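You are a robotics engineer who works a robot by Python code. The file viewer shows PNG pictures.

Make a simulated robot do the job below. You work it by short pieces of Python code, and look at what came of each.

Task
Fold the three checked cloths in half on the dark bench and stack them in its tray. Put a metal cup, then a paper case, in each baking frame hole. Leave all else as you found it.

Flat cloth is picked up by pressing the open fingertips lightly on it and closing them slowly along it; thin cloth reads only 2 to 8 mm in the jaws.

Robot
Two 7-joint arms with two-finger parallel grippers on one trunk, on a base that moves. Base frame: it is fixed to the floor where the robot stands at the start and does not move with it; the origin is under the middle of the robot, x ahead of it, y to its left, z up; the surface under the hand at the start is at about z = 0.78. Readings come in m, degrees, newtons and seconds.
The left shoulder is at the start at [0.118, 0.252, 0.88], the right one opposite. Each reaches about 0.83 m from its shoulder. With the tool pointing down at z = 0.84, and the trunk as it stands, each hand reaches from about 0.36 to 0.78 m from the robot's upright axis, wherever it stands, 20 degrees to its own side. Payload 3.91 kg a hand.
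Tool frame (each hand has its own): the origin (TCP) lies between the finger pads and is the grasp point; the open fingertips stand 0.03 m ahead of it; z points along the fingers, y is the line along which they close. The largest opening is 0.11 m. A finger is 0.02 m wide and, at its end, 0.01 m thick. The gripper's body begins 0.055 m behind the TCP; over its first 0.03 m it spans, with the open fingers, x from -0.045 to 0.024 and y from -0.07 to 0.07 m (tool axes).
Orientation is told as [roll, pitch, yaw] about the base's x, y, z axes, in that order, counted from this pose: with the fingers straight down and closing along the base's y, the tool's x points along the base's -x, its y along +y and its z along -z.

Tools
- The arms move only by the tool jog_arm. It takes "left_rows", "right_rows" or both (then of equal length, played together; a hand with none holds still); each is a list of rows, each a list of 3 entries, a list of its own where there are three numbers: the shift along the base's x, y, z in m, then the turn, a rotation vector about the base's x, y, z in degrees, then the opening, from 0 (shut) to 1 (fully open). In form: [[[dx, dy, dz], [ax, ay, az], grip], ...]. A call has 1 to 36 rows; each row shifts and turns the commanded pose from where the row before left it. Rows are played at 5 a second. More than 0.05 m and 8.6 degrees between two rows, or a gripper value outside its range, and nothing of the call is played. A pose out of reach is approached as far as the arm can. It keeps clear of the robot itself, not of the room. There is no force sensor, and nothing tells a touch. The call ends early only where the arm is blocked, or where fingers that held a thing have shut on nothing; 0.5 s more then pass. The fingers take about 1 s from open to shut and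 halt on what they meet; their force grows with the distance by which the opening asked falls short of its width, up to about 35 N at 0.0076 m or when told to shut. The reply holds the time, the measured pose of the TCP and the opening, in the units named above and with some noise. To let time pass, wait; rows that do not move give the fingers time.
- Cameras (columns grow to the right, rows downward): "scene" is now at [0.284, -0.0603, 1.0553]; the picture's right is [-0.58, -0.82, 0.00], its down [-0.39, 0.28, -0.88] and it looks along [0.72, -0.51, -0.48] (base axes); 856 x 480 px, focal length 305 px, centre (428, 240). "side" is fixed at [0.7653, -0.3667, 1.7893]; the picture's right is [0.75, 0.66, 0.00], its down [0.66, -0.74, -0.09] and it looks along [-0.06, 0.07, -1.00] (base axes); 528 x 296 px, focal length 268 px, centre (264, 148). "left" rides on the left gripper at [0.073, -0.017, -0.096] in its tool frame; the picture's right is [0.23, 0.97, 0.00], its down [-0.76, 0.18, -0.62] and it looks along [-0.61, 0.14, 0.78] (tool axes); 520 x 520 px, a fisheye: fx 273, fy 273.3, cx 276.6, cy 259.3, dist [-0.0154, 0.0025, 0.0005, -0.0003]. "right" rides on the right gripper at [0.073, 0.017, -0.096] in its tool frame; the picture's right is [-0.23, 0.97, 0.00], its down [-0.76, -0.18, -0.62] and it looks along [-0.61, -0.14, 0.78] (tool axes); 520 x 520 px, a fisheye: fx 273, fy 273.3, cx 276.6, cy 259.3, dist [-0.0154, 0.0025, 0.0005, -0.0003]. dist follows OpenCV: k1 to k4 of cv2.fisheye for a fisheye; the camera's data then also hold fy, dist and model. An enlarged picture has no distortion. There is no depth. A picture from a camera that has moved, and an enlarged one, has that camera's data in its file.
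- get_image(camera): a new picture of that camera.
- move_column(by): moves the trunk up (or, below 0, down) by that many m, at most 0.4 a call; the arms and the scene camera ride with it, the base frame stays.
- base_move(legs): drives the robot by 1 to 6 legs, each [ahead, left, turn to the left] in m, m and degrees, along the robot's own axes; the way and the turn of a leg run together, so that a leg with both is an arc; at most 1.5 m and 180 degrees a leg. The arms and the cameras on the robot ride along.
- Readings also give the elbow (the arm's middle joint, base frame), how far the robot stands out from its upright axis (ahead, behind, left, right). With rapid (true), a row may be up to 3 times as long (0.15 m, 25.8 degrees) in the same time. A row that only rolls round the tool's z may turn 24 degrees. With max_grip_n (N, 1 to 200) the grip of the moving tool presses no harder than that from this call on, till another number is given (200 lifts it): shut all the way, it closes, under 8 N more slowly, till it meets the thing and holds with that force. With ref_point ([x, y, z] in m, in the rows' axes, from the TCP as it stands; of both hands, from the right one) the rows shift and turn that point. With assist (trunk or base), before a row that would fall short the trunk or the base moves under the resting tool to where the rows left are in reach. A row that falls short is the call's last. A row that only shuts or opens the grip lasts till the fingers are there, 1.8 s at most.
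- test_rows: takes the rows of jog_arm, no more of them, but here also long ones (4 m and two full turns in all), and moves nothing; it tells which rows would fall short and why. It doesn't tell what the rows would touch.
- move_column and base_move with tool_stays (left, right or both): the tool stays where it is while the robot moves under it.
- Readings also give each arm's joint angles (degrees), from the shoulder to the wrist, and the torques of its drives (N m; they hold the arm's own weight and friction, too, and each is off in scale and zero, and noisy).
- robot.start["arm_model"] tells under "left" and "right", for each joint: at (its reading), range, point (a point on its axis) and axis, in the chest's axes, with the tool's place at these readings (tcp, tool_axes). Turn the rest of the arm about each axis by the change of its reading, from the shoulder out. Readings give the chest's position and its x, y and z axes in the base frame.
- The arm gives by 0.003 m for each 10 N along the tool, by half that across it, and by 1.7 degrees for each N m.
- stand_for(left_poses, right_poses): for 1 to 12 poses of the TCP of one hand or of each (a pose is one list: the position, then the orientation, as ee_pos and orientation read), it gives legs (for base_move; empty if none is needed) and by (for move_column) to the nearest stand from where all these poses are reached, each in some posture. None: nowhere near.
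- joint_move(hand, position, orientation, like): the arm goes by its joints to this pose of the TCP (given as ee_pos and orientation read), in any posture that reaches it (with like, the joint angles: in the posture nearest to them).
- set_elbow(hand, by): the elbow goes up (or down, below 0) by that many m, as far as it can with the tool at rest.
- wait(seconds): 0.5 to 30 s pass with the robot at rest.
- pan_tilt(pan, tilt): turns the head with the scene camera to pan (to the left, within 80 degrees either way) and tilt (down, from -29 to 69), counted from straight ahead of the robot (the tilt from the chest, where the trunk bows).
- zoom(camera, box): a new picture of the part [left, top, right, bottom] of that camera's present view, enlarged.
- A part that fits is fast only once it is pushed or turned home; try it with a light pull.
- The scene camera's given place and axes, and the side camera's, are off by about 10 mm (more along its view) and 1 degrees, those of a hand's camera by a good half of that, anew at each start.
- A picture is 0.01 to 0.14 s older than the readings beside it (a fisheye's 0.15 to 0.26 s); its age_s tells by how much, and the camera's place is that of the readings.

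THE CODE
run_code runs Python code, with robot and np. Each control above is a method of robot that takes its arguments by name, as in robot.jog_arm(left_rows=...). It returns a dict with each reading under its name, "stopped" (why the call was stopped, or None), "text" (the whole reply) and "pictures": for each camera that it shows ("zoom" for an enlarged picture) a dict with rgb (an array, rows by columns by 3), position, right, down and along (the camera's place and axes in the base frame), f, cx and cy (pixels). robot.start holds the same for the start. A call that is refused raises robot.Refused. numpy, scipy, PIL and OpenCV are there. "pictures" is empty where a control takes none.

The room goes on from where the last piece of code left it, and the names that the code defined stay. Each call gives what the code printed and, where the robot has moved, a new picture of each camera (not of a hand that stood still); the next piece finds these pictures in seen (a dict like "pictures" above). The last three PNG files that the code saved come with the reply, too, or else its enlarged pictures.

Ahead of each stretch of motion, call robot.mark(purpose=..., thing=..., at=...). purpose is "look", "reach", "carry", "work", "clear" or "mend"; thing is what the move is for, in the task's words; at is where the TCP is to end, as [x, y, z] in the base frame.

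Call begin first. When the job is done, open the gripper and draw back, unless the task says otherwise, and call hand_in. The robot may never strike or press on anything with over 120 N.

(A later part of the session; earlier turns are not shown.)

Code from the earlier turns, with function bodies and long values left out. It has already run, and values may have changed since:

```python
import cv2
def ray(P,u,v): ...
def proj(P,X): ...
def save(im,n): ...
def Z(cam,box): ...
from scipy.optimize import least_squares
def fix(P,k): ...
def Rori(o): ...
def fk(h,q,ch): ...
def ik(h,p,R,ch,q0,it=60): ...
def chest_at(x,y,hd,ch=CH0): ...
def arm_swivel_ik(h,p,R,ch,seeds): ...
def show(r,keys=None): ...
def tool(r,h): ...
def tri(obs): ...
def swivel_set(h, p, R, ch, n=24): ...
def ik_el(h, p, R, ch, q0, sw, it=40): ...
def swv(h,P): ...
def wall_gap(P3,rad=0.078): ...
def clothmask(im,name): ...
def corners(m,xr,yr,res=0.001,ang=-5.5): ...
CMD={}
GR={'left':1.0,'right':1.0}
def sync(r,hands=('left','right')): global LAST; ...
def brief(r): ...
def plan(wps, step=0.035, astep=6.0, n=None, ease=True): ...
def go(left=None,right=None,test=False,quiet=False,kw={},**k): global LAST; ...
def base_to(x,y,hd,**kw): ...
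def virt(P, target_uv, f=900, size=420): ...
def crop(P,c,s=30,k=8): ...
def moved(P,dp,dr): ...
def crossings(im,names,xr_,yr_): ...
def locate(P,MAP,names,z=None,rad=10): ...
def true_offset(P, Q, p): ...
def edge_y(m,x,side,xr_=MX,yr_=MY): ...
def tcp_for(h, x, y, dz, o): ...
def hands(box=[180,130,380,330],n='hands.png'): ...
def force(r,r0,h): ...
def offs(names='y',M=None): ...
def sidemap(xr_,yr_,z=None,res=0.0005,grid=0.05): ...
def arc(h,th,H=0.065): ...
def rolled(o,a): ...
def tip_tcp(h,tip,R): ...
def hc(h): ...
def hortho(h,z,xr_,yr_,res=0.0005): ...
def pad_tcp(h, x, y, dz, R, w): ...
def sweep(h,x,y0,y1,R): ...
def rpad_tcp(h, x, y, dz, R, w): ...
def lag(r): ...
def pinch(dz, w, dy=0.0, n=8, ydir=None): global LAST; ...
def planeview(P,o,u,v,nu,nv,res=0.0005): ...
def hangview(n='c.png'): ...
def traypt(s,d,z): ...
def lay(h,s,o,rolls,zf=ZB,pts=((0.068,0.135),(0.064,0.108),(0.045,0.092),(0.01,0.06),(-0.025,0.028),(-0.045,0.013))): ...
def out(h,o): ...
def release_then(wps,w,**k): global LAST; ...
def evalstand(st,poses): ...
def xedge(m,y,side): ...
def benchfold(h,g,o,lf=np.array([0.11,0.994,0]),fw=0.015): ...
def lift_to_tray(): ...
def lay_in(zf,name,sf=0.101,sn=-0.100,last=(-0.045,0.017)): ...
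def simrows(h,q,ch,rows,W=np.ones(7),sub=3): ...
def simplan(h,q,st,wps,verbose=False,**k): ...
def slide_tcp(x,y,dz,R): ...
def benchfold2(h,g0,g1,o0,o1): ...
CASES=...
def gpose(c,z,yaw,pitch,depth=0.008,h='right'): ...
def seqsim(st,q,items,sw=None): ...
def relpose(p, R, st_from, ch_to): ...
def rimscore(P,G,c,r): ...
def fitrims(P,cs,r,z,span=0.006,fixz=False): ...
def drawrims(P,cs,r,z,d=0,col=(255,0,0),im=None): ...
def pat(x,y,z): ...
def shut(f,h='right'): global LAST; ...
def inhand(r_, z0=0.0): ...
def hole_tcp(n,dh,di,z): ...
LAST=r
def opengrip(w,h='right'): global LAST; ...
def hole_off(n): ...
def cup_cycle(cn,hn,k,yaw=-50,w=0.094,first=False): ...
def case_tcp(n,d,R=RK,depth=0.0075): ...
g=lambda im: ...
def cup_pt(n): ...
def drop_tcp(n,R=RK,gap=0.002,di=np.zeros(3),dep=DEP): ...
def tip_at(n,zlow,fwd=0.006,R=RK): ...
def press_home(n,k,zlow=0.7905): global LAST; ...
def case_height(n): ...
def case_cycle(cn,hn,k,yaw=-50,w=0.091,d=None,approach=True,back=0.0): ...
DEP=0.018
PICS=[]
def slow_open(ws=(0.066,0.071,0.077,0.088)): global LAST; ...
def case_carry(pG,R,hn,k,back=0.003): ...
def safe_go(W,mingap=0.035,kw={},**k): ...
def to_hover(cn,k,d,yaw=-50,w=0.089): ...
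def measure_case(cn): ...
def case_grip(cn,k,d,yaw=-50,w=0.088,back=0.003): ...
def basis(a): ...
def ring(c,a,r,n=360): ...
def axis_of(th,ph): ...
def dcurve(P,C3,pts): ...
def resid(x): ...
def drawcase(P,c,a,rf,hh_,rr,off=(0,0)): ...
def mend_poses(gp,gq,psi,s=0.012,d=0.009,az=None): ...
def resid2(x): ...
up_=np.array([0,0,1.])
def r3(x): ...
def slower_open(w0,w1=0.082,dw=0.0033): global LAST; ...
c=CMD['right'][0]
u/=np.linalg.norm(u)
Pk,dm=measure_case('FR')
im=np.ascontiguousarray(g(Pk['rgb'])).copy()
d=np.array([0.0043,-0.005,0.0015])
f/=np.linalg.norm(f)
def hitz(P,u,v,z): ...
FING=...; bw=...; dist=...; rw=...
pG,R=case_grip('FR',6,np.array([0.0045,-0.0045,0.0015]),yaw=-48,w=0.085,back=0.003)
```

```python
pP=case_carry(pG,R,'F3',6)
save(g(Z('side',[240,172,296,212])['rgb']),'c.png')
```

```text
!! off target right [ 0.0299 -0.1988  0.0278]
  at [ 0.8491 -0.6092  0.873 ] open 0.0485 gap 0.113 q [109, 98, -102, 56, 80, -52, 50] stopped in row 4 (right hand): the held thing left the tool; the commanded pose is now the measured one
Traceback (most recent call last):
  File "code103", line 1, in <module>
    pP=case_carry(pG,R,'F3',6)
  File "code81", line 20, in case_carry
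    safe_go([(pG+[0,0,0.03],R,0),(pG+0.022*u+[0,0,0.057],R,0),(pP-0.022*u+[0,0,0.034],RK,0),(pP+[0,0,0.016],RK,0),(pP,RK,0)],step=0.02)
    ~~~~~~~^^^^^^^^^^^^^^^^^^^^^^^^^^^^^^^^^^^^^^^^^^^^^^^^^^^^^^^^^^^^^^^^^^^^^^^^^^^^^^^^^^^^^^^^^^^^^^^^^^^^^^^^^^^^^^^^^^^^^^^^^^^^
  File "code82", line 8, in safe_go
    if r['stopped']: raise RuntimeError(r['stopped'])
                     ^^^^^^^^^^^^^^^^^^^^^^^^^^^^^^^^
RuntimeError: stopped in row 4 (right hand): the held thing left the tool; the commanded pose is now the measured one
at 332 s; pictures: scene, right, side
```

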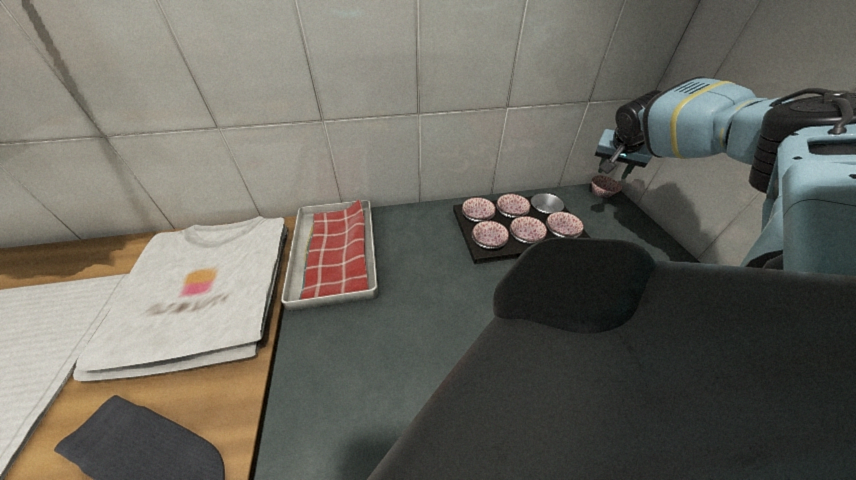

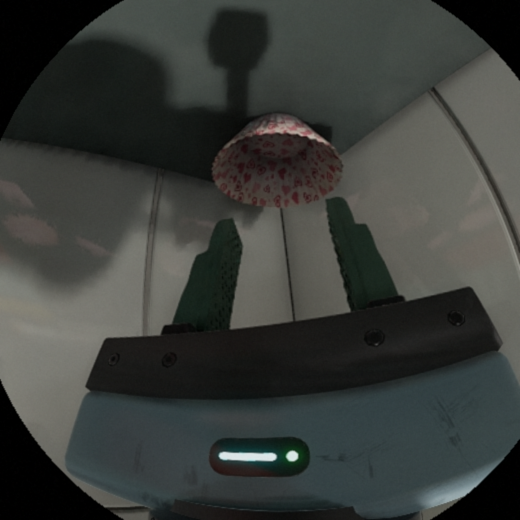

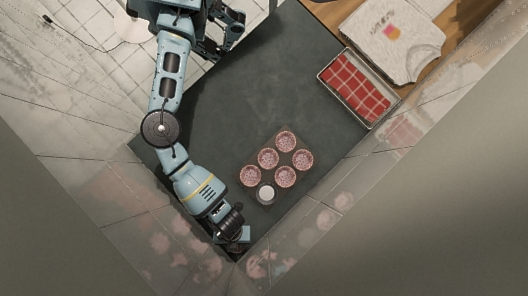

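```python
LAST=robot.wait(seconds=0.5) if False else LAST
print(LAST['right_opening'],LAST['right_ee_pos'],CMD['right'][0],GR)
P=hc('right'); Pk=fix(Z('right',[190,70,370,250]),'right')
for z in (0.813,0.8145,0.816):
    dd_,s_=fitrims(Pk,[np.array(CASES['FR'])+[0.002,0.002]],0.0378,z,span=0.012,fixz=True); print(z,(dd_*1000+[2,2,0]).round(1),round(s_,2))
    if z==0.8145: dm=dd_+[0.002,0.002,0]
im=np.ascontiguousarray(g(Pk['rgb'])).copy()
cv2.polylines(im,[proj(Pk,ring(np.array([*CASES['FR'],0.8145])+dm,up_,0.0378)).astype(np.int32)],True,(0,0,255),1); save(im,'a.png'); save(g(Pk['rgb']),'b.png')
```

```text
0.0485 [0.8491, -0.6092, 0.873] [ 0.8491 -0.6092  0.873 ] {'left': np.float64(0.2727272727272727), 'right': np.float64(0.0)}
0.813 [8.3 5.3 0. ] 0.47
0.8145 [8.3 6.8 0. ] 0.45
0.816 [6.6 9.4 0. ] 0.51
at 334 s; pictures: a.png, b.png
```

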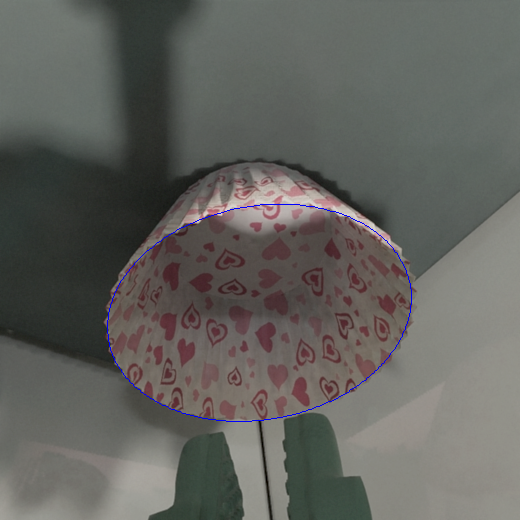

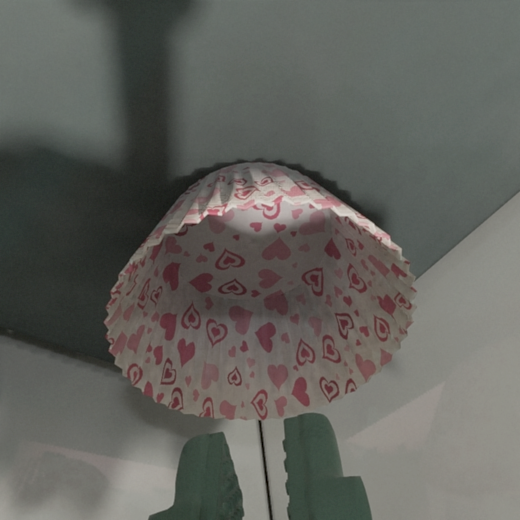

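```python
d=np.array([0.0072,0.0072,0.0015]); DEP2=0.026; BACK=0.004
R=Rori([0,-20,-40]); f=R[:,2]*[1,1,0]; f/=np.linalg.norm(f); pG=case_tcp('FR',d,R,DEP2)-BACK*f
pts=pG+FING@R.T
print(pG.round(4),'hand to walls',dist(rw,pts).min().round(4),dist(bw,pts).min().round(4),'lowest',pts[:,2].min().round(4))
robot.mark(purpose='mend',thing='paper case 6, slipped from the fingers',at=pG.tolist())
safe_go([(pG+[0,0,0.042],R,0.086)],n=5,kw=dict(max_grip_n=200))
Pk=fix(Z('right',[190,90,370,270]),'right')
im=np.ascontiguousarray(g(Pk['rgb'])).copy()
cv2.polylines(im,[proj(Pk,ring(np.array([*CASES['FR'],0.8135])+d,up_,0.0378)).astype(np.int32)],True,(0,0,255),1); save(im,'a.png')
for z in (0.813,0.8145,0.816):
    dd_,s_=fitrims(Pk,[np.array(CASES['FR'])+d[:2]],0.0378,z,span=0.006,fixz=True); print(z,((dd_+d*[1,1,0])*1000).round(1),round(s_,2))
```

```text
[ 0.8556 -0.6118  0.8173] hand to walls 0.0085 0.0117 lowest 0.7856
  at [ 0.8556 -0.6111  0.8598] open 0.0861 gap 0.147 q [107, 88, -106, 34, 106, -56, 20] None
0.813 [7.4 8.7 0. ] 0.52
0.8145 [6.8 9.4 0. ] 0.61
0.816 [ 6.3 10.3  0. ] 0.52
at 336 s; pictures: scene, right, side, a.png
```

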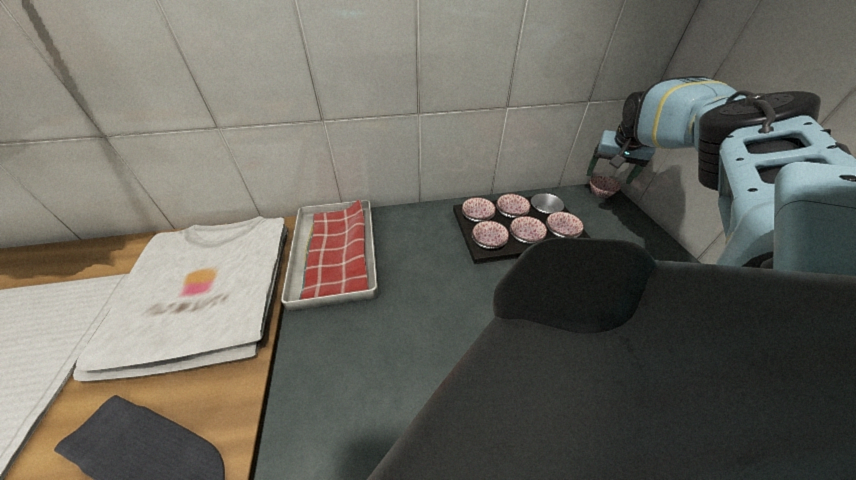

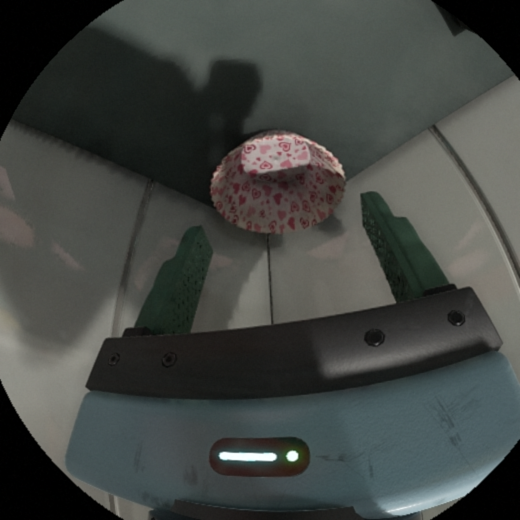

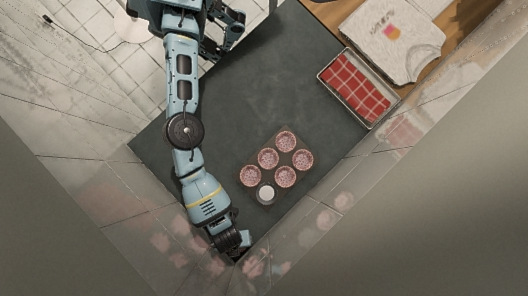

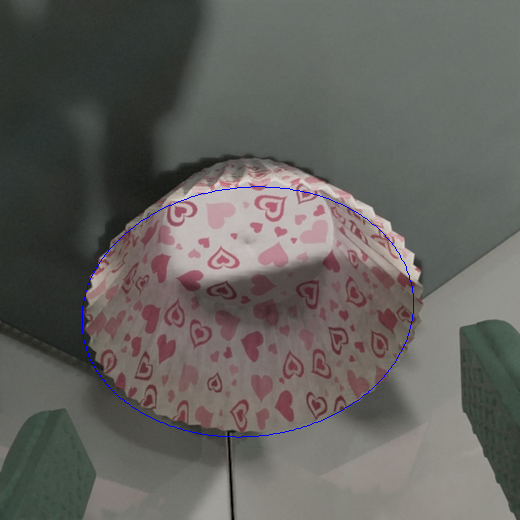

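```python
save(g(Z('right',[203,110,353,260])['rgb']),'a.png')
save(g(Z('scene',[578,168,628,204])['rgb']),'b.png'); save(g(Z('side',[220,232,264,262])['rgb']),'c.png')
```

```text
at 336 s; pictures: a.png, b.png, c.png
```

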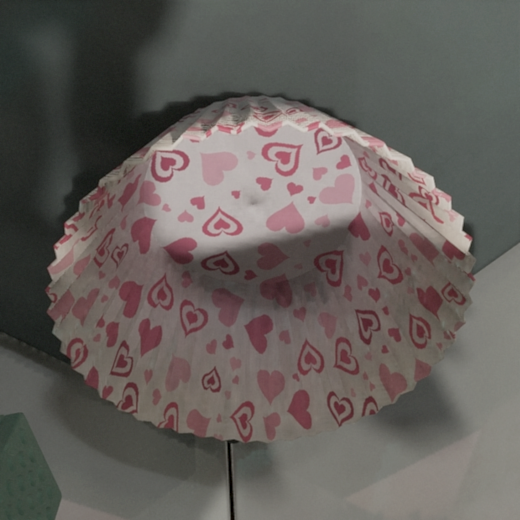

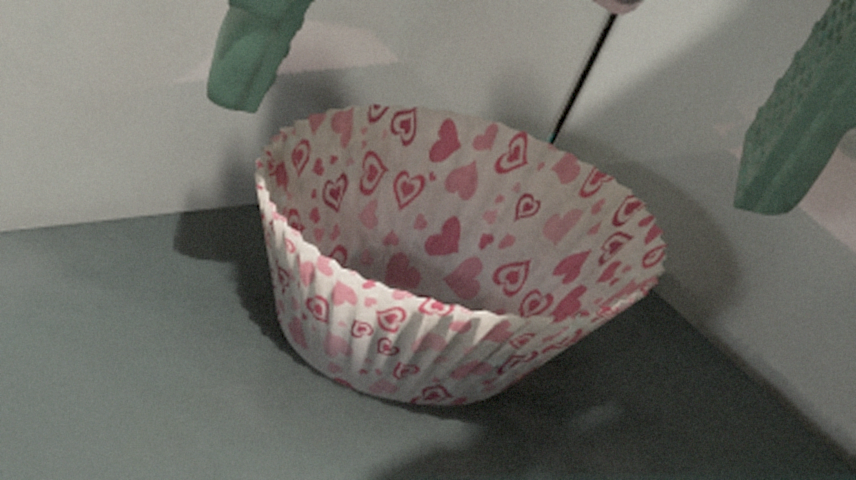

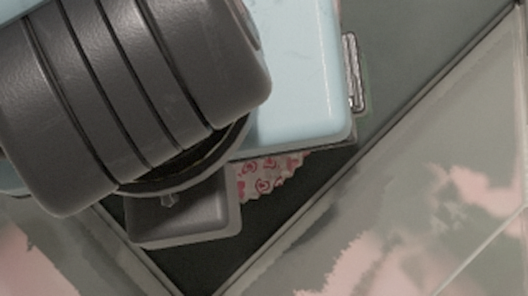

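```python
d=np.array([0.0062,0.0086,0.0015]); pG=case_tcp('FR',d,R,DEP2)-BACK*f
robot.mark(purpose='mend',thing='paper case 6, slipped from the fingers',at=pG.tolist())
safe_go([(pG+[0,0,0.03],R,0.086),(pG,R,0.086)],step=0.015)
PICS.clear(); PICS.append(Z('right',[175,115,395,335])['rgb'])
WH=0.061
r=robot.jog_arm(right_rows=[[[0,0,0],[0,0,0],WH/0.11]],max_grip_n=1.5); LAST=r; GR['right']=WH/0.11; print('grip',r['right_opening'],r['clock'],r['stopped'])
PICS.append(Z('right',[175,115,395,335])['rgb']); save(g(np.hstack(PICS)),'a.png'); save(g(Z('scene',[570,155,640,210])['rgb']),'b.png')
```

```text
at [ 0.8547 -0.6102  0.817 ] open 0.0861 gap 0.164 q [96, 83, -110, 28, 121, -50, 16] None
grip 0.0622 338.8 None
at 339 s; pictures: scene, right, side, a.png, b.png
```

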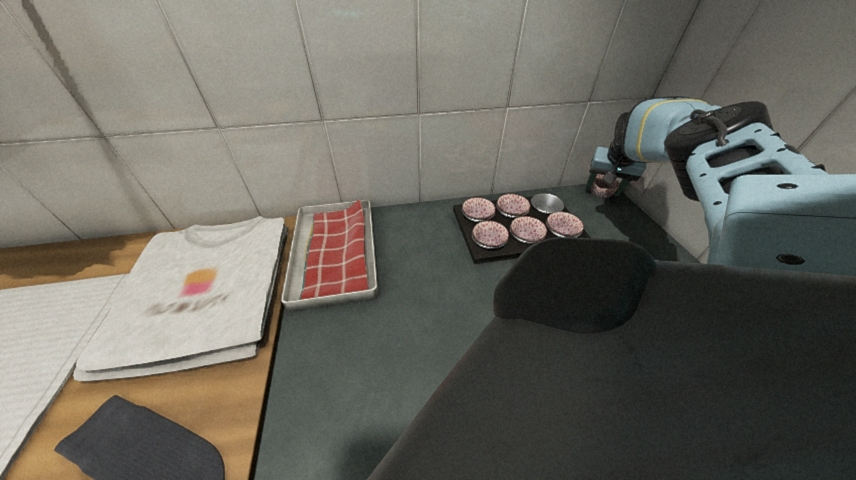

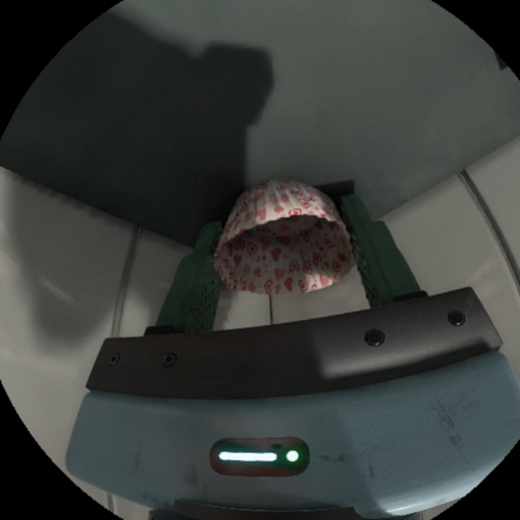

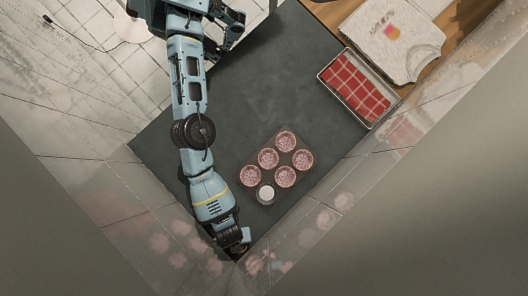

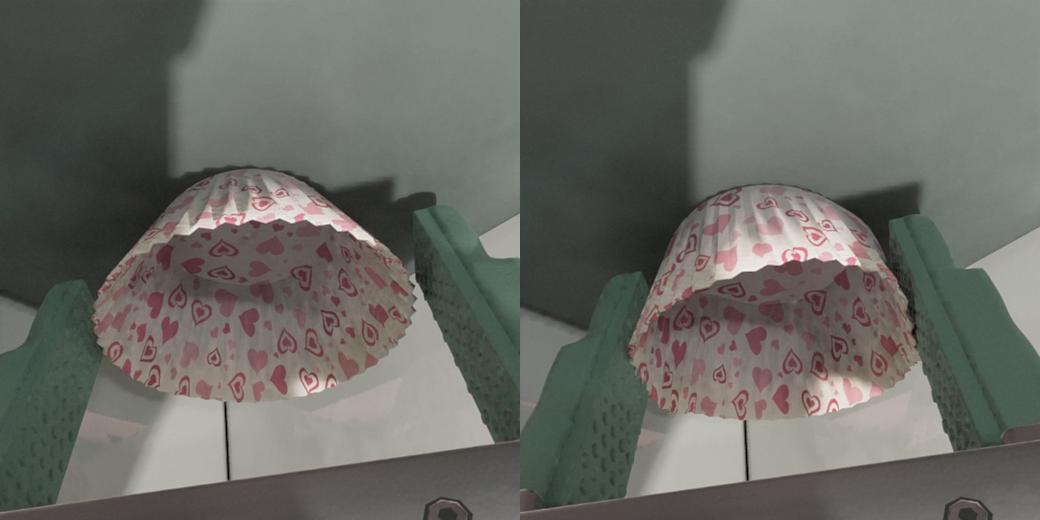

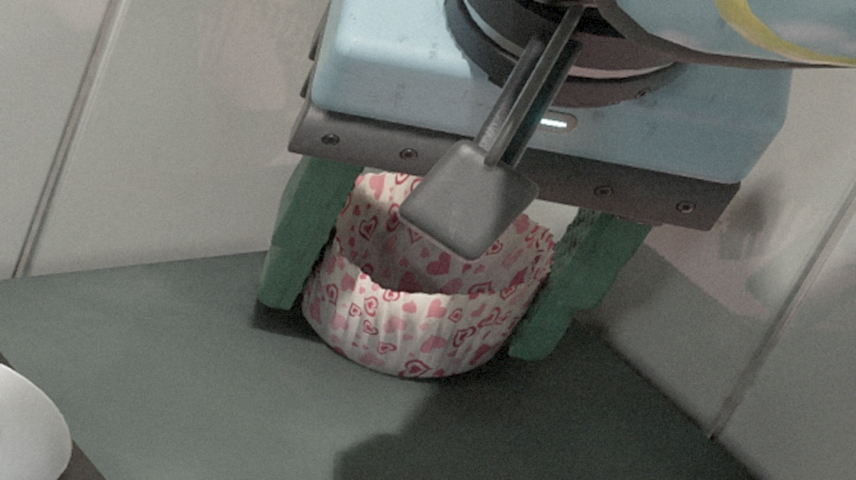

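```python
cc=np.array([*CASES['FR'],0])+d*[1,1,0]; cup=cup_pt('F3'); print(cup)
pP=pG+(cup-cc)*[1,1,0]+[-0.0005,0.001,(cup[2]+0.002)-0.7856]; u=(pP-pG)*[1,1,0]; u/=np.linalg.norm(u)
robot.mark(purpose='carry',thing='paper case 6 into a metal cup',at=pP.tolist())
safe_go([(pG+[0,0,0.026],R,WH),(pG+0.025*u+[0,0,0.052],R,WH),(pP-0.022*u+[0,0,0.024],R,WH),(pP+[0,0,0.012],R,WH),(pP,R,WH)],step=0.02)
PK6=fix(Z('right',[175,115,395,335]),'right'); save(g(PK6['rgb']),'a.png'); save(g(Z('scene',[510,165,600,235])['rgb']),'b.png'); save(g(Z('side',[240,172,296,212])['rgb']),'c.png')
```

```text
[ 0.8258 -0.419   0.8131]
  at [ 0.8213 -0.4142  0.8466] open 0.0615 gap 0.110 q [108, 98, -98, 88, 72, -64, 71] None
at 342 s; pictures: scene, right, side, a.png, b.png, c.png
```

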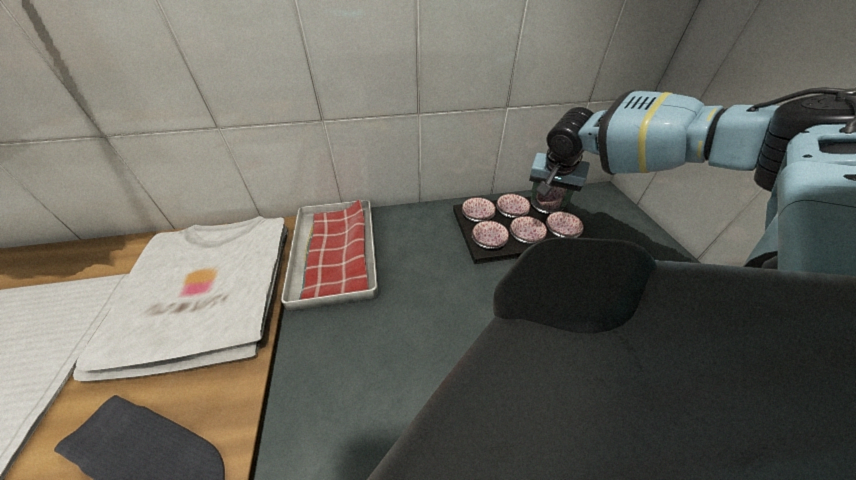

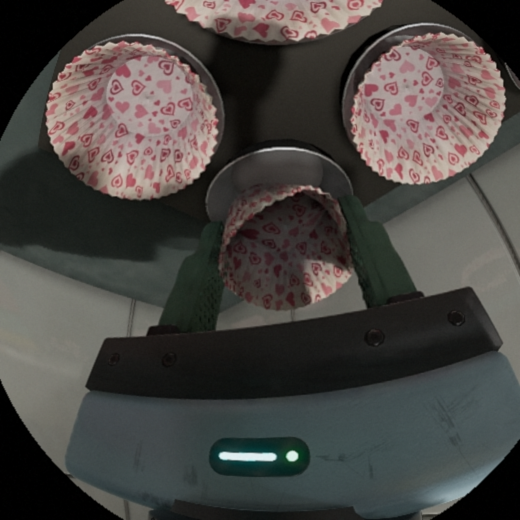

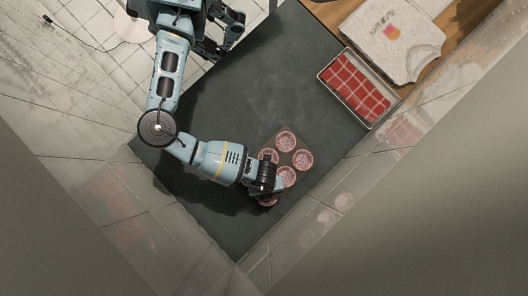

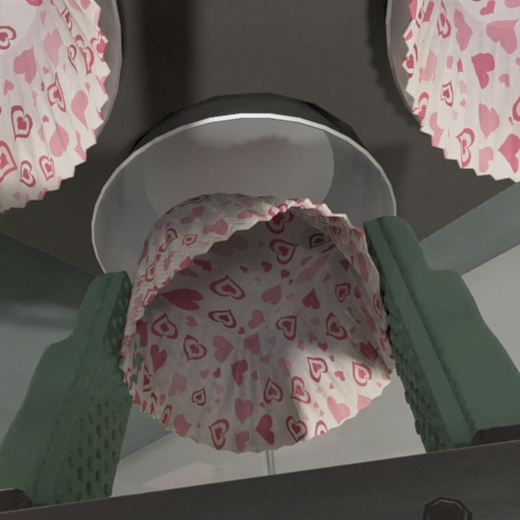

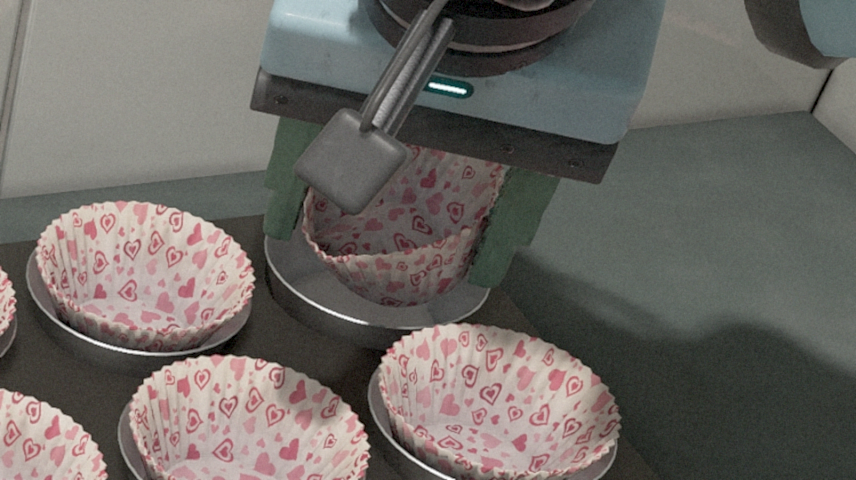

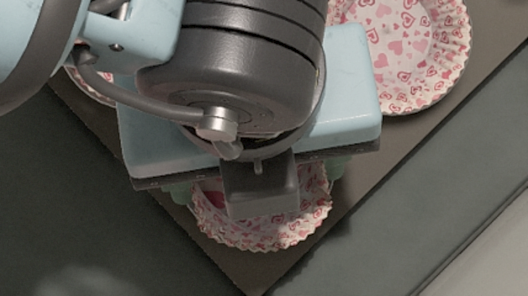

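```python
C6=[(92,225),(100,190),(130,152),(180,125),(240,115),(300,121),(350,145),(385,185),(396,215),(100,265)]
s=least_squares(lambda x:dcurve(PK6,ring(x,up_,0.04),np.array(C6,float)),cup+[0.001,0.001,0],x_scale=1e-3); print('cup',s.x.round(4),round(s.cost,2)); CUP6=s.x
Rm6=[(125,350),(135,305),(175,260),(215,228),(280,205),(330,210),(365,250),(388,330),(392,375),(360,412),(310,440),(260,452),(200,440),(150,410)]
Fl6=[(165,212),(200,196),(250,197),(150,235)]
pt,Rt=tool(LAST,'right')
def r6(x):
    a=axis_of(x[3],x[4]); return np.r_[dcurve(PK6,ring(x[:3],a,0.028),np.array(Fl6,float)),dcurve(PK6,ring(x[:3]+0.0345*a,a,0.035),np.array(Rm6,float))]
s=least_squares(r6,np.r_[CUP6,0.2,2.4],x_scale=[1e-3]*3+[0.03]*2); X6=s.x; a6=axis_of(*X6[3:5])
print('floor',X6[:3].round(4),'rim',(X6[:3]+0.0345*a6).round(4),np.degrees(X6[3:]).round(0),round(s.cost,1))
yv=Rt[:,1]; print('cup against pads: sideways',((CUP6-pt)@yv).round(4),'ahead',((CUP6-pt)@f).round(4),' floor ahead',((X6[:3]-pt)@f).round(4),'rim ahead',((X6[:3]+0.0345*a6-pt)@f).round(4))
save(drawcase(PK6,X6[:3],a6,0.028,0.0345,0.035),'a.png')
```

```text
cup [ 0.8268 -0.4189  0.8108] 1.67
floor [ 0.8342 -0.4329  0.811 ] rim [ 0.8316 -0.4182  0.8421] [ 26. 100.] 26.8
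cup against pads: sideways -0.0002 ahead 0.0072  floor ahead 0.0219 rim ahead 0.0105
at 342 s; pictures: a.png
```

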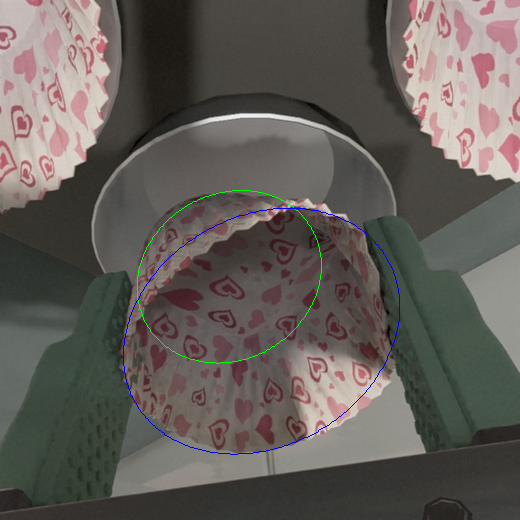

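```python
pP2=CMD['right'][0]-0.005*f+[0,0,-0.001]
robot.mark(purpose='carry',thing='paper case 6 into a metal cup',at=pP2.tolist())
go(right=[(pP2,R,WH)],n=2,quiet=True)
robot.mark(purpose='clear',thing='paper case 6',at=pP2.tolist())
slower_open(0.061,w1=0.083)
save(g(Z('right',[175,105,395,325])['rgb']),'a.png'); save(g(Z('scene',[510,165,600,235])['rgb']),'b.png')
```

```text
open 0.0846 None 10
at 346 s; pictures: scene, right, side, a.png, b.png
```

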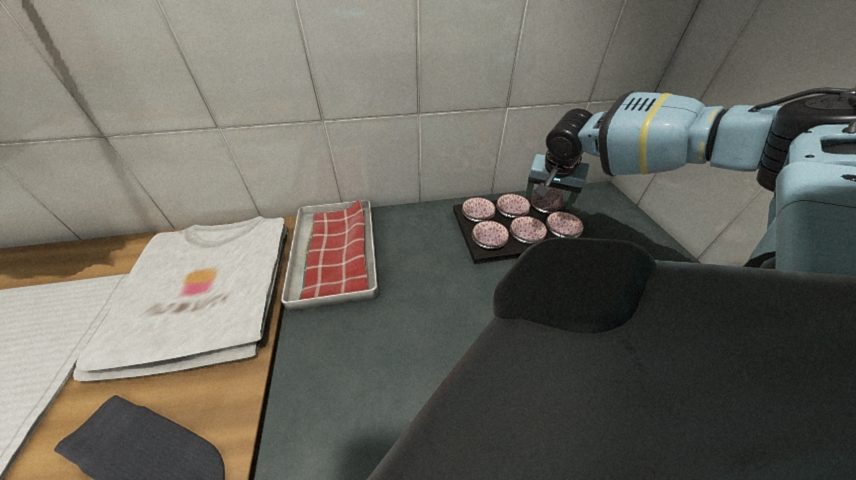

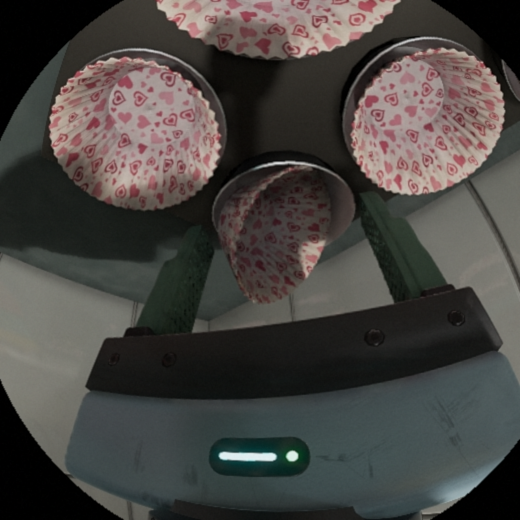

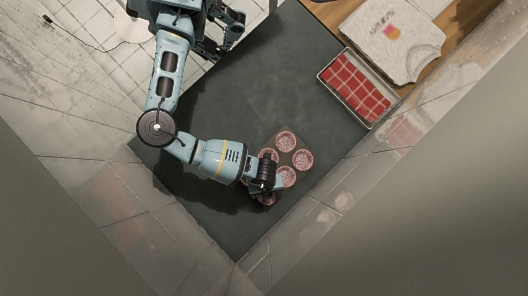

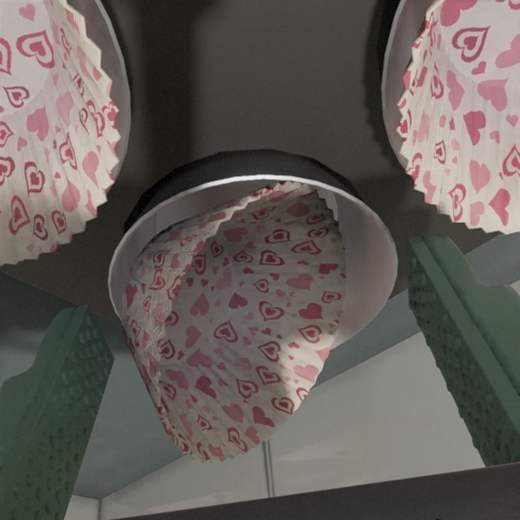

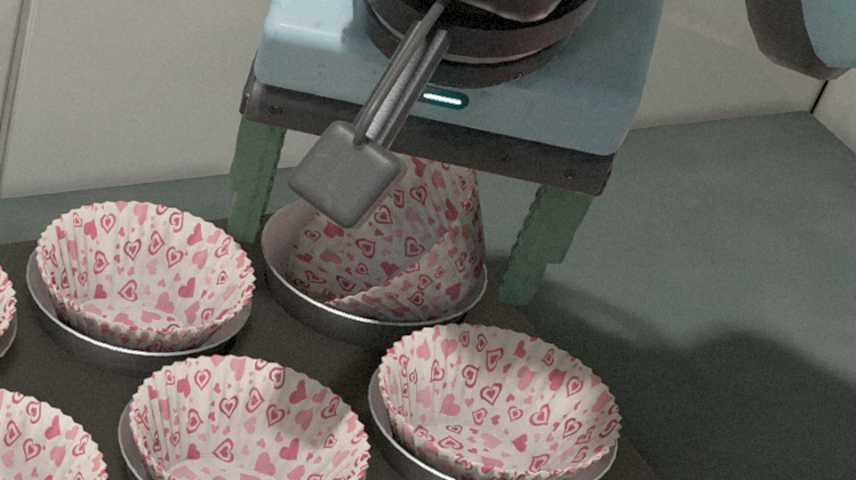

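```python
PR7=fix(Z('right',[195,140,375,320]),'right'); PS7=Z('scene',[525,180,575,220]); PD7=fix(Z('side',[246,182,290,210]),'side')
save(g(PR7['rgb']),'a.png'); save(g(PS7['rgb']),'b.png'); save(g(PD7['rgb']),'c.png')
```

```text
at 346 s; pictures: a.png, b.png, c.png
```

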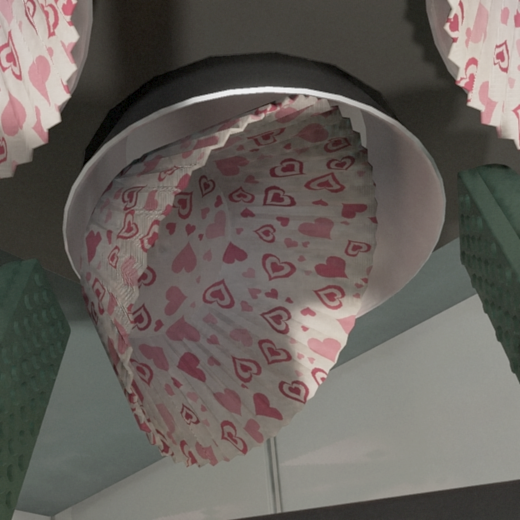

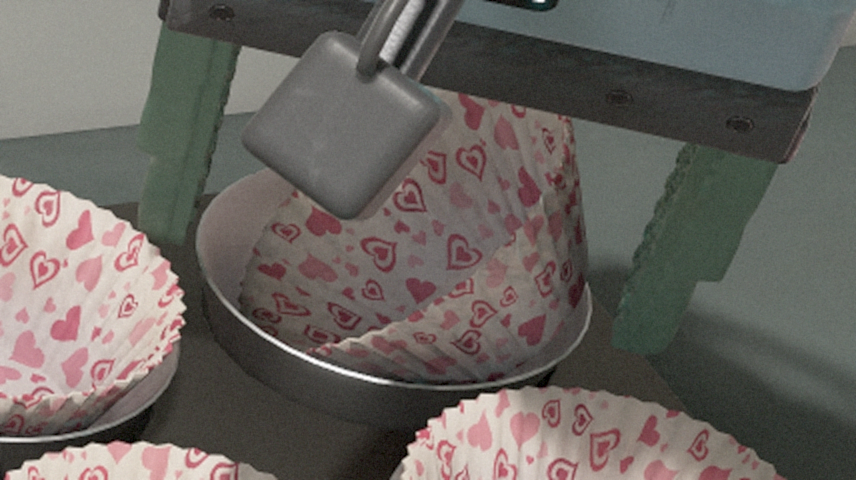

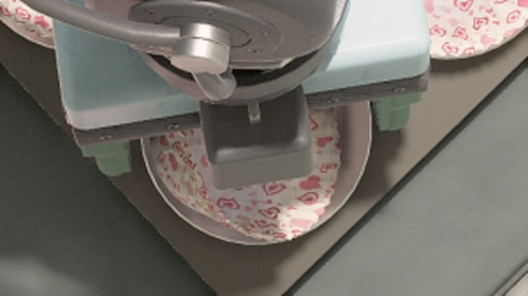

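```python
try: PS7f=fix(PS7,'scene')
except Exception: PS7f=PS7
O7=[(PR7,'r',[(300,97),(250,120),(210,145),(180,185),(155,235),(135,290),(127,345),(135,400),(160,450),(195,466),(240,455),(280,425),(320,385),(355,320),(375,250),(375,195),(360,140),(335,108)],1,0),
    (PR7,'f',[(120,175),(92,210),(80,260),(88,300)],0.7,0),(PR7,'f',[(215,170),(228,220),(222,270),(200,310),(160,335)],0.5,0),
    (PS7f,'r',[(310,352),(370,332),(430,305),(490,262),(540,210),(565,160),(567,120),(295,192),(255,250),(240,300)],0.6,1),
    (PD7,'r',[(335,130),(338,170),(325,210),(295,238),(260,235),(220,212),(190,180),(170,145)],0.5,2)]
CO7=[(PR7,[(63,225),(80,170),(130,122),(200,97),(270,90),(340,98),(400,125),(440,175),(445,220),(420,270),(375,305),(75,270)],1,0),
     (PS7f,[(197,235),(215,200),(260,172),(215,290),(270,340),(340,372),(420,386),(500,381),(565,355),(591,310)],0.6,1),
     (PD7,[(141,140),(160,195),(205,233),(255,244),(310,231),(355,190),(371,130)],0.6,2)]
def res7(x):
    c=x[:3]; a=axis_of(x[3],x[4]); rf,hh_,rr=x[5:8]; off={0:np.zeros(2),1:x[8:10],2:x[10:12]}; cc=x[12:15]; o=[]
    for P,k,pts,w,j in O7: o+=list(w*dcurve(P,ring(c,a,rf) if k=='f' else ring(c+hh_*a,a,rr),np.array(pts,float)+off[j]))
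    for P,pts,w,j in CO7: o+=list(w*dcurve(P,ring(cc,up_,0.04),np.array(pts,float)+off[j]))
    o+=[(rr-0.0375)*500,(hh_-0.0345)*500,(rf-0.0255)*500]
    return np.array(o)
best=None
for th in (0.7,1.1):
    for ph in (1.2,1.7):
        a=axis_of(th,ph); x0=np.r_[CUP6+[0,0,0.012]-0.03*a,th,ph,0.0255,0.0345,0.0375,0,-35,2,15,CUP6]
        s=least_squares(res7,x0,x_scale=[1e-3]*3+[0.03,0.03]+[1e-3]*3+[5]*4+[1e-3]*3,loss='soft_l1')
        print(round(s.cost,2),s.x[:3].round(4),np.degrees(s.x[3:5]).round(1),s.x[5:8].round(4),s.x[8:12].round(0),s.x[12:].round(4))
        if best is None or s.cost<best.cost: best=s
X7=best.x; a7=axis_of(*X7[3:5])
save(drawcase(PR7,X7[:3],a7,*X7[5:8]),'a.png'); save(drawcase(PS7f,X7[:3],a7,*X7[5:8],off=X7[8:10]),'b.png'); save(drawcase(PD7,X7[:3],a7,*X7[5:8],off=X7[10:12]),'c.png')
```

```text
7.42 [ 0.818  -0.4384  0.8046] [48.1 60.4] [0.023  0.0333 0.038 ] [ -2. -32.   8.  19.] [ 0.8286 -0.4185  0.813 ]
7.42 [ 0.818  -0.4384  0.8046] [48.1 60.4] [0.023  0.0333 0.038 ] [ -2. -32.   8.  19.] [ 0.8286 -0.4185  0.813 ]
7.42 [ 0.818  -0.4384  0.8046] [48.1 60.4] [0.023  0.0333 0.038 ] [ -2. -32.   8.  19.] [ 0.8286 -0.4185  0.813 ]
7.42 [ 0.818  -0.4384  0.8046] [48.1 60.4] [0.023  0.0333 0.038 ] [ -2. -32.   8.  19.] [ 0.8286 -0.4185  0.813 ]
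at 346 s; pictures: a.png, b.png, c.png
```

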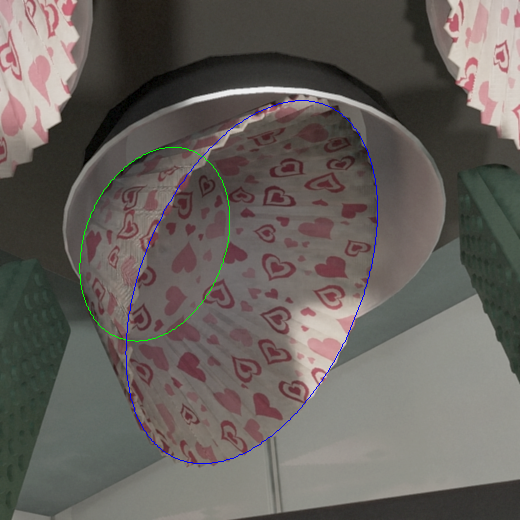

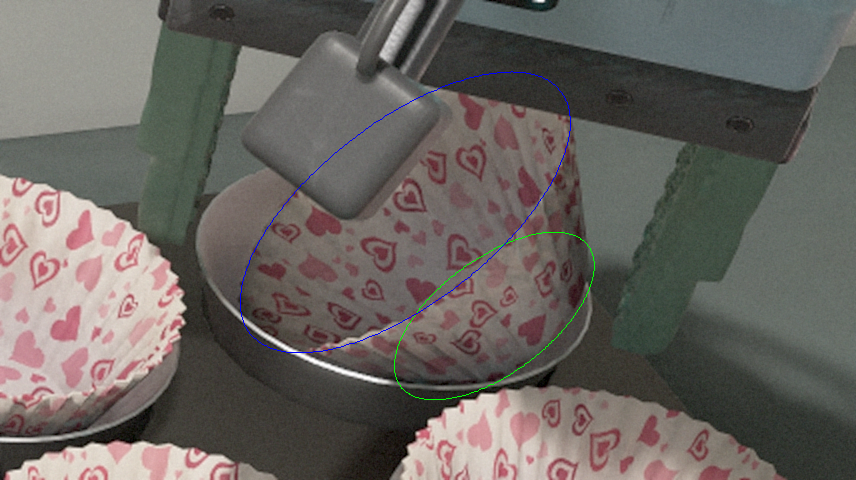

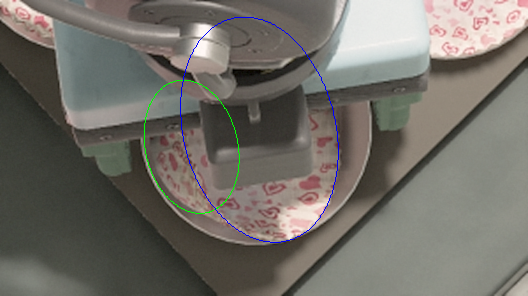

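```python
th7=X7[3]; az7=X7[4]; xi=np.array([np.cos(az7),np.sin(az7),0]); RC7=X7[:3]+X7[6]*a7; CUP7=X7[12:15]
R=Rori([0,-15,np.degrees(az7)-90])
TIPE=R@np.array([0.008,0,0.03])   # lowest edge of the shut fingertips
RCend=np.r_[CUP7[:2],0.8235]
def Hpt(t):
    th=th7*(1-t); return RC7+(RCend-RC7)*t+0.038*(-np.cos(th)*xi+np.sin(th)*up_)
H0=Hpt(0); print(H0.round(4),Hpt(0.5).round(4),Hpt(1).round(4),TIPE.round(4))
c=CMD['right'][0]; pH=H0-TIPE+[0,0,0.007]+0.002*xi
robot.mark(purpose='mend',thing='paper case 6, leaning in its cup',at=(Hpt(1)-TIPE).tolist())
safe_go([(c+[0,0,0.03],None,None),(c+[0,0,0.052],None,0.075),((c+pH)/2*[1,1,0]+[0,0,pH[2]+0.012],R,0.03),(pH,R,0.0)],step=0.014,kw=dict(max_grip_n=20))
PR8=fix(Z('right',[175,105,395,325]),'right')
im=drawcase(PR8,X7[:3],a7,*X7[5:8]); cv2.circle(im,tuple(proj(PR8,H0).astype(int).tolist()),4,(255,255,0),1); save(im,'a.png')
save(g(Z('scene',[515,165,595,225])['rgb']),'b.png')
```

```text
[ 0.8177 -0.4389  0.8551] [ 0.8123 -0.4479  0.8407] [ 0.8099 -0.4516  0.8235] [ 0.    -0.    -0.031]
  at [ 0.8187 -0.4372  0.8931] open 0.0437 gap 0.099 q [113, 102, -94, 84, 81, -71, 49] None
at 349 s; pictures: scene, right, side, a.png, b.png
```

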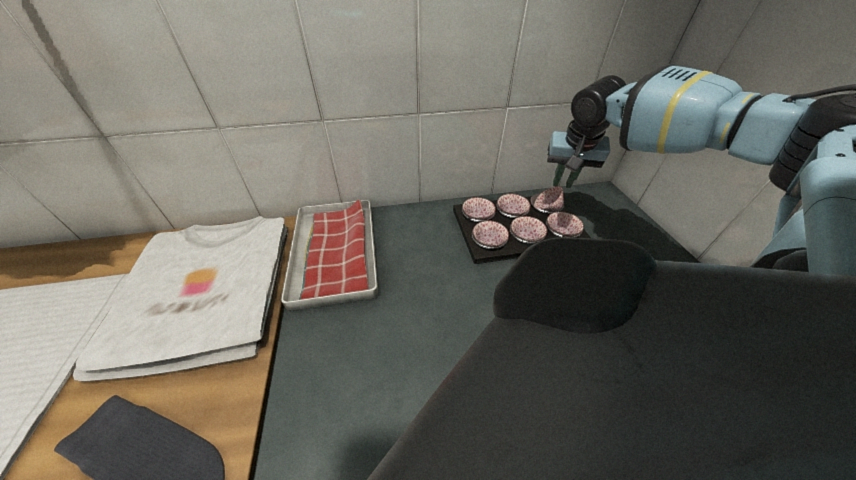

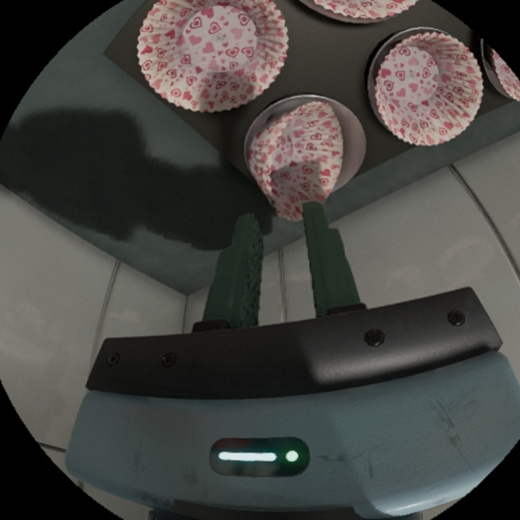

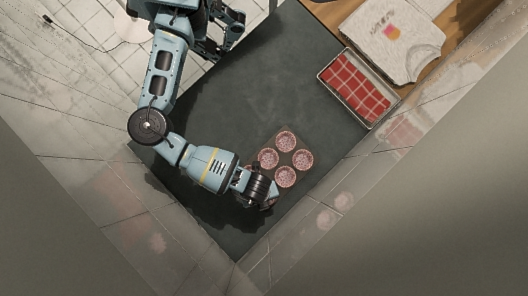

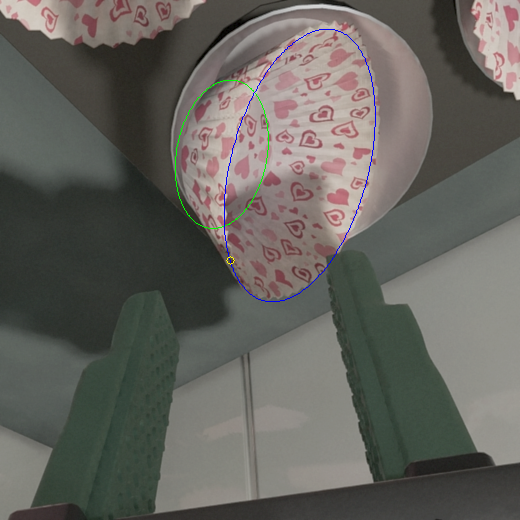

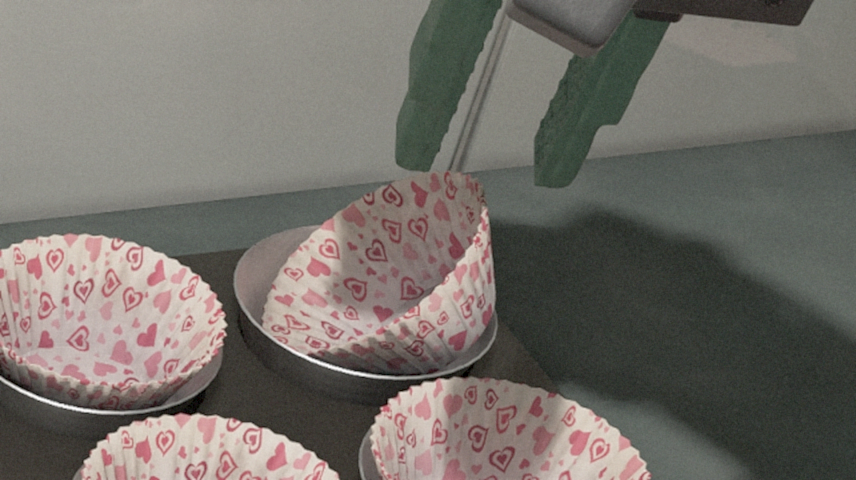

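```python
r=robot.get_image(camera='right'); print(r.get('right_opening'), r.get('clock'))
if r.get('right_opening',1)>0.004:
    r=robot.jog_arm(right_rows=[[[0,0,0],[0,0,0],0.0]],max_grip_n=20); print('shut',r['right_opening'])
W=[(Hpt(0)-TIPE+[0,0,0.001],R,0)]+[(Hpt(t)-TIPE+[0,0,0.0005],R,0) for t in (0.25,0.5,0.75)]+[(Hpt(1)-TIPE+[0,0,0.001],R,0)]
safe_go(W,step=0.006)
save(g(Z('right',[175,105,395,325])['rgb']),'a.png'); save(g(Z('scene',[515,165,595,225])['rgb']),'b.png')
```

```text
None None
shut 0.0
  at [ 0.8098 -0.4512  0.8553] open 0.0 gap 0.098 q [110, 102, -98, 83, 82, -63, 49] None
at 352 s; pictures: scene, right, side, a.png, b.png
```

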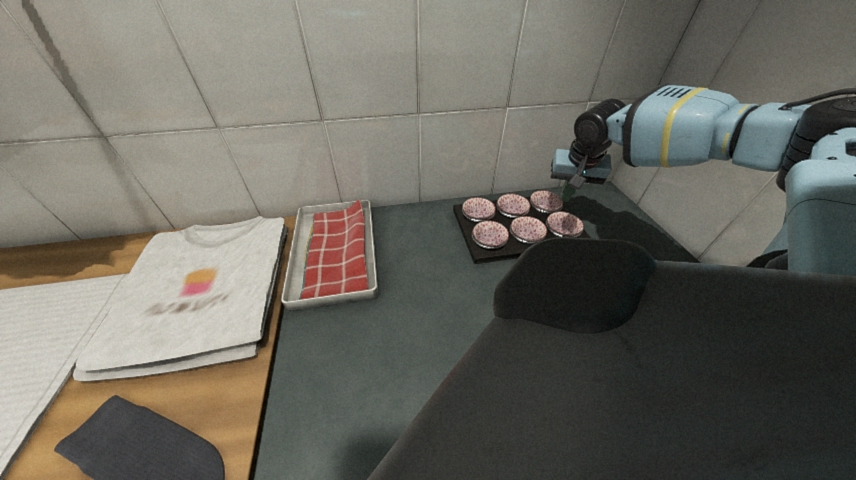

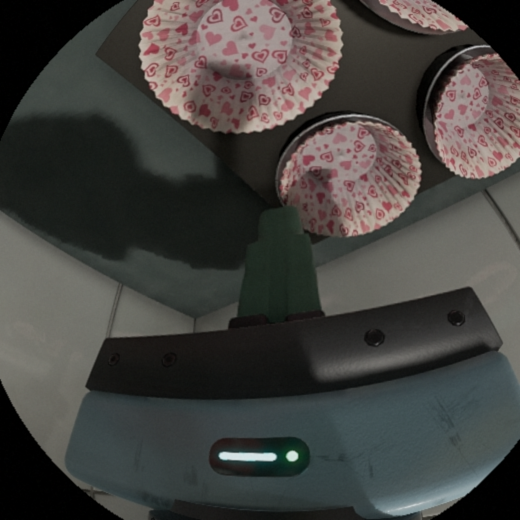

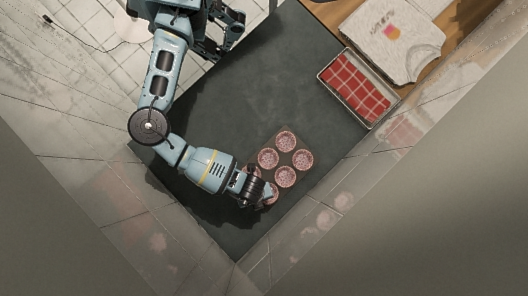

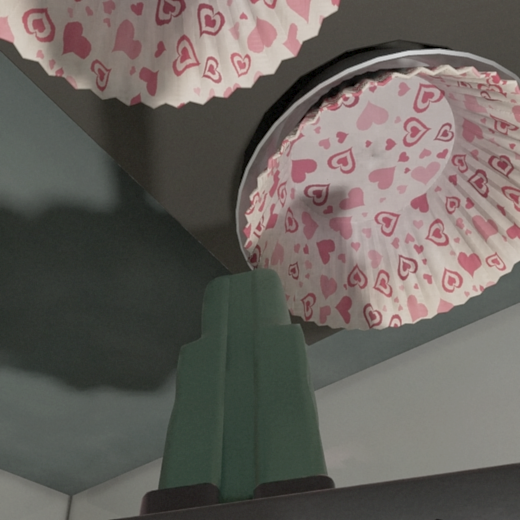

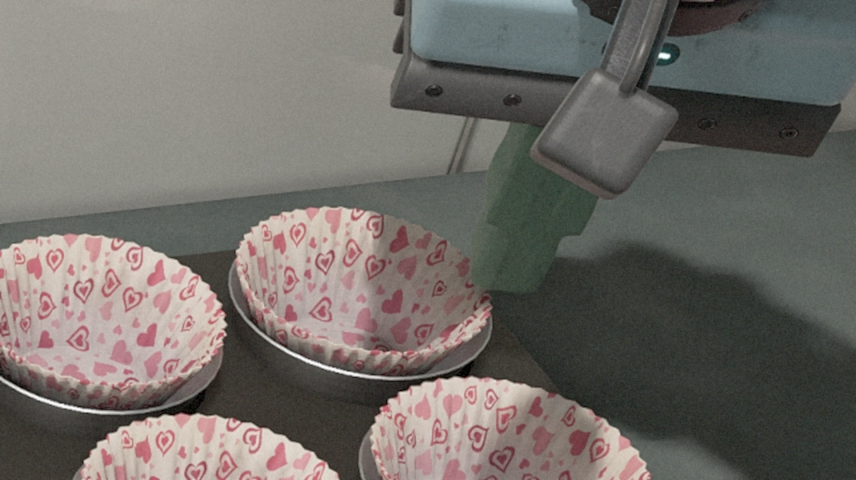

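```python
PR9=fix(Z('right',[260,85,440,265]),'right'); PS9=Z('scene',[520,182,572,218]); save(g(PR9['rgb']),'a.png'); save(g(PS9['rgb']),'b.png')
save(g(Z('scene',[450,180,600,265])['rgb']),'c.png')
```

```text
at 352 s; pictures: a.png, b.png, c.png
```

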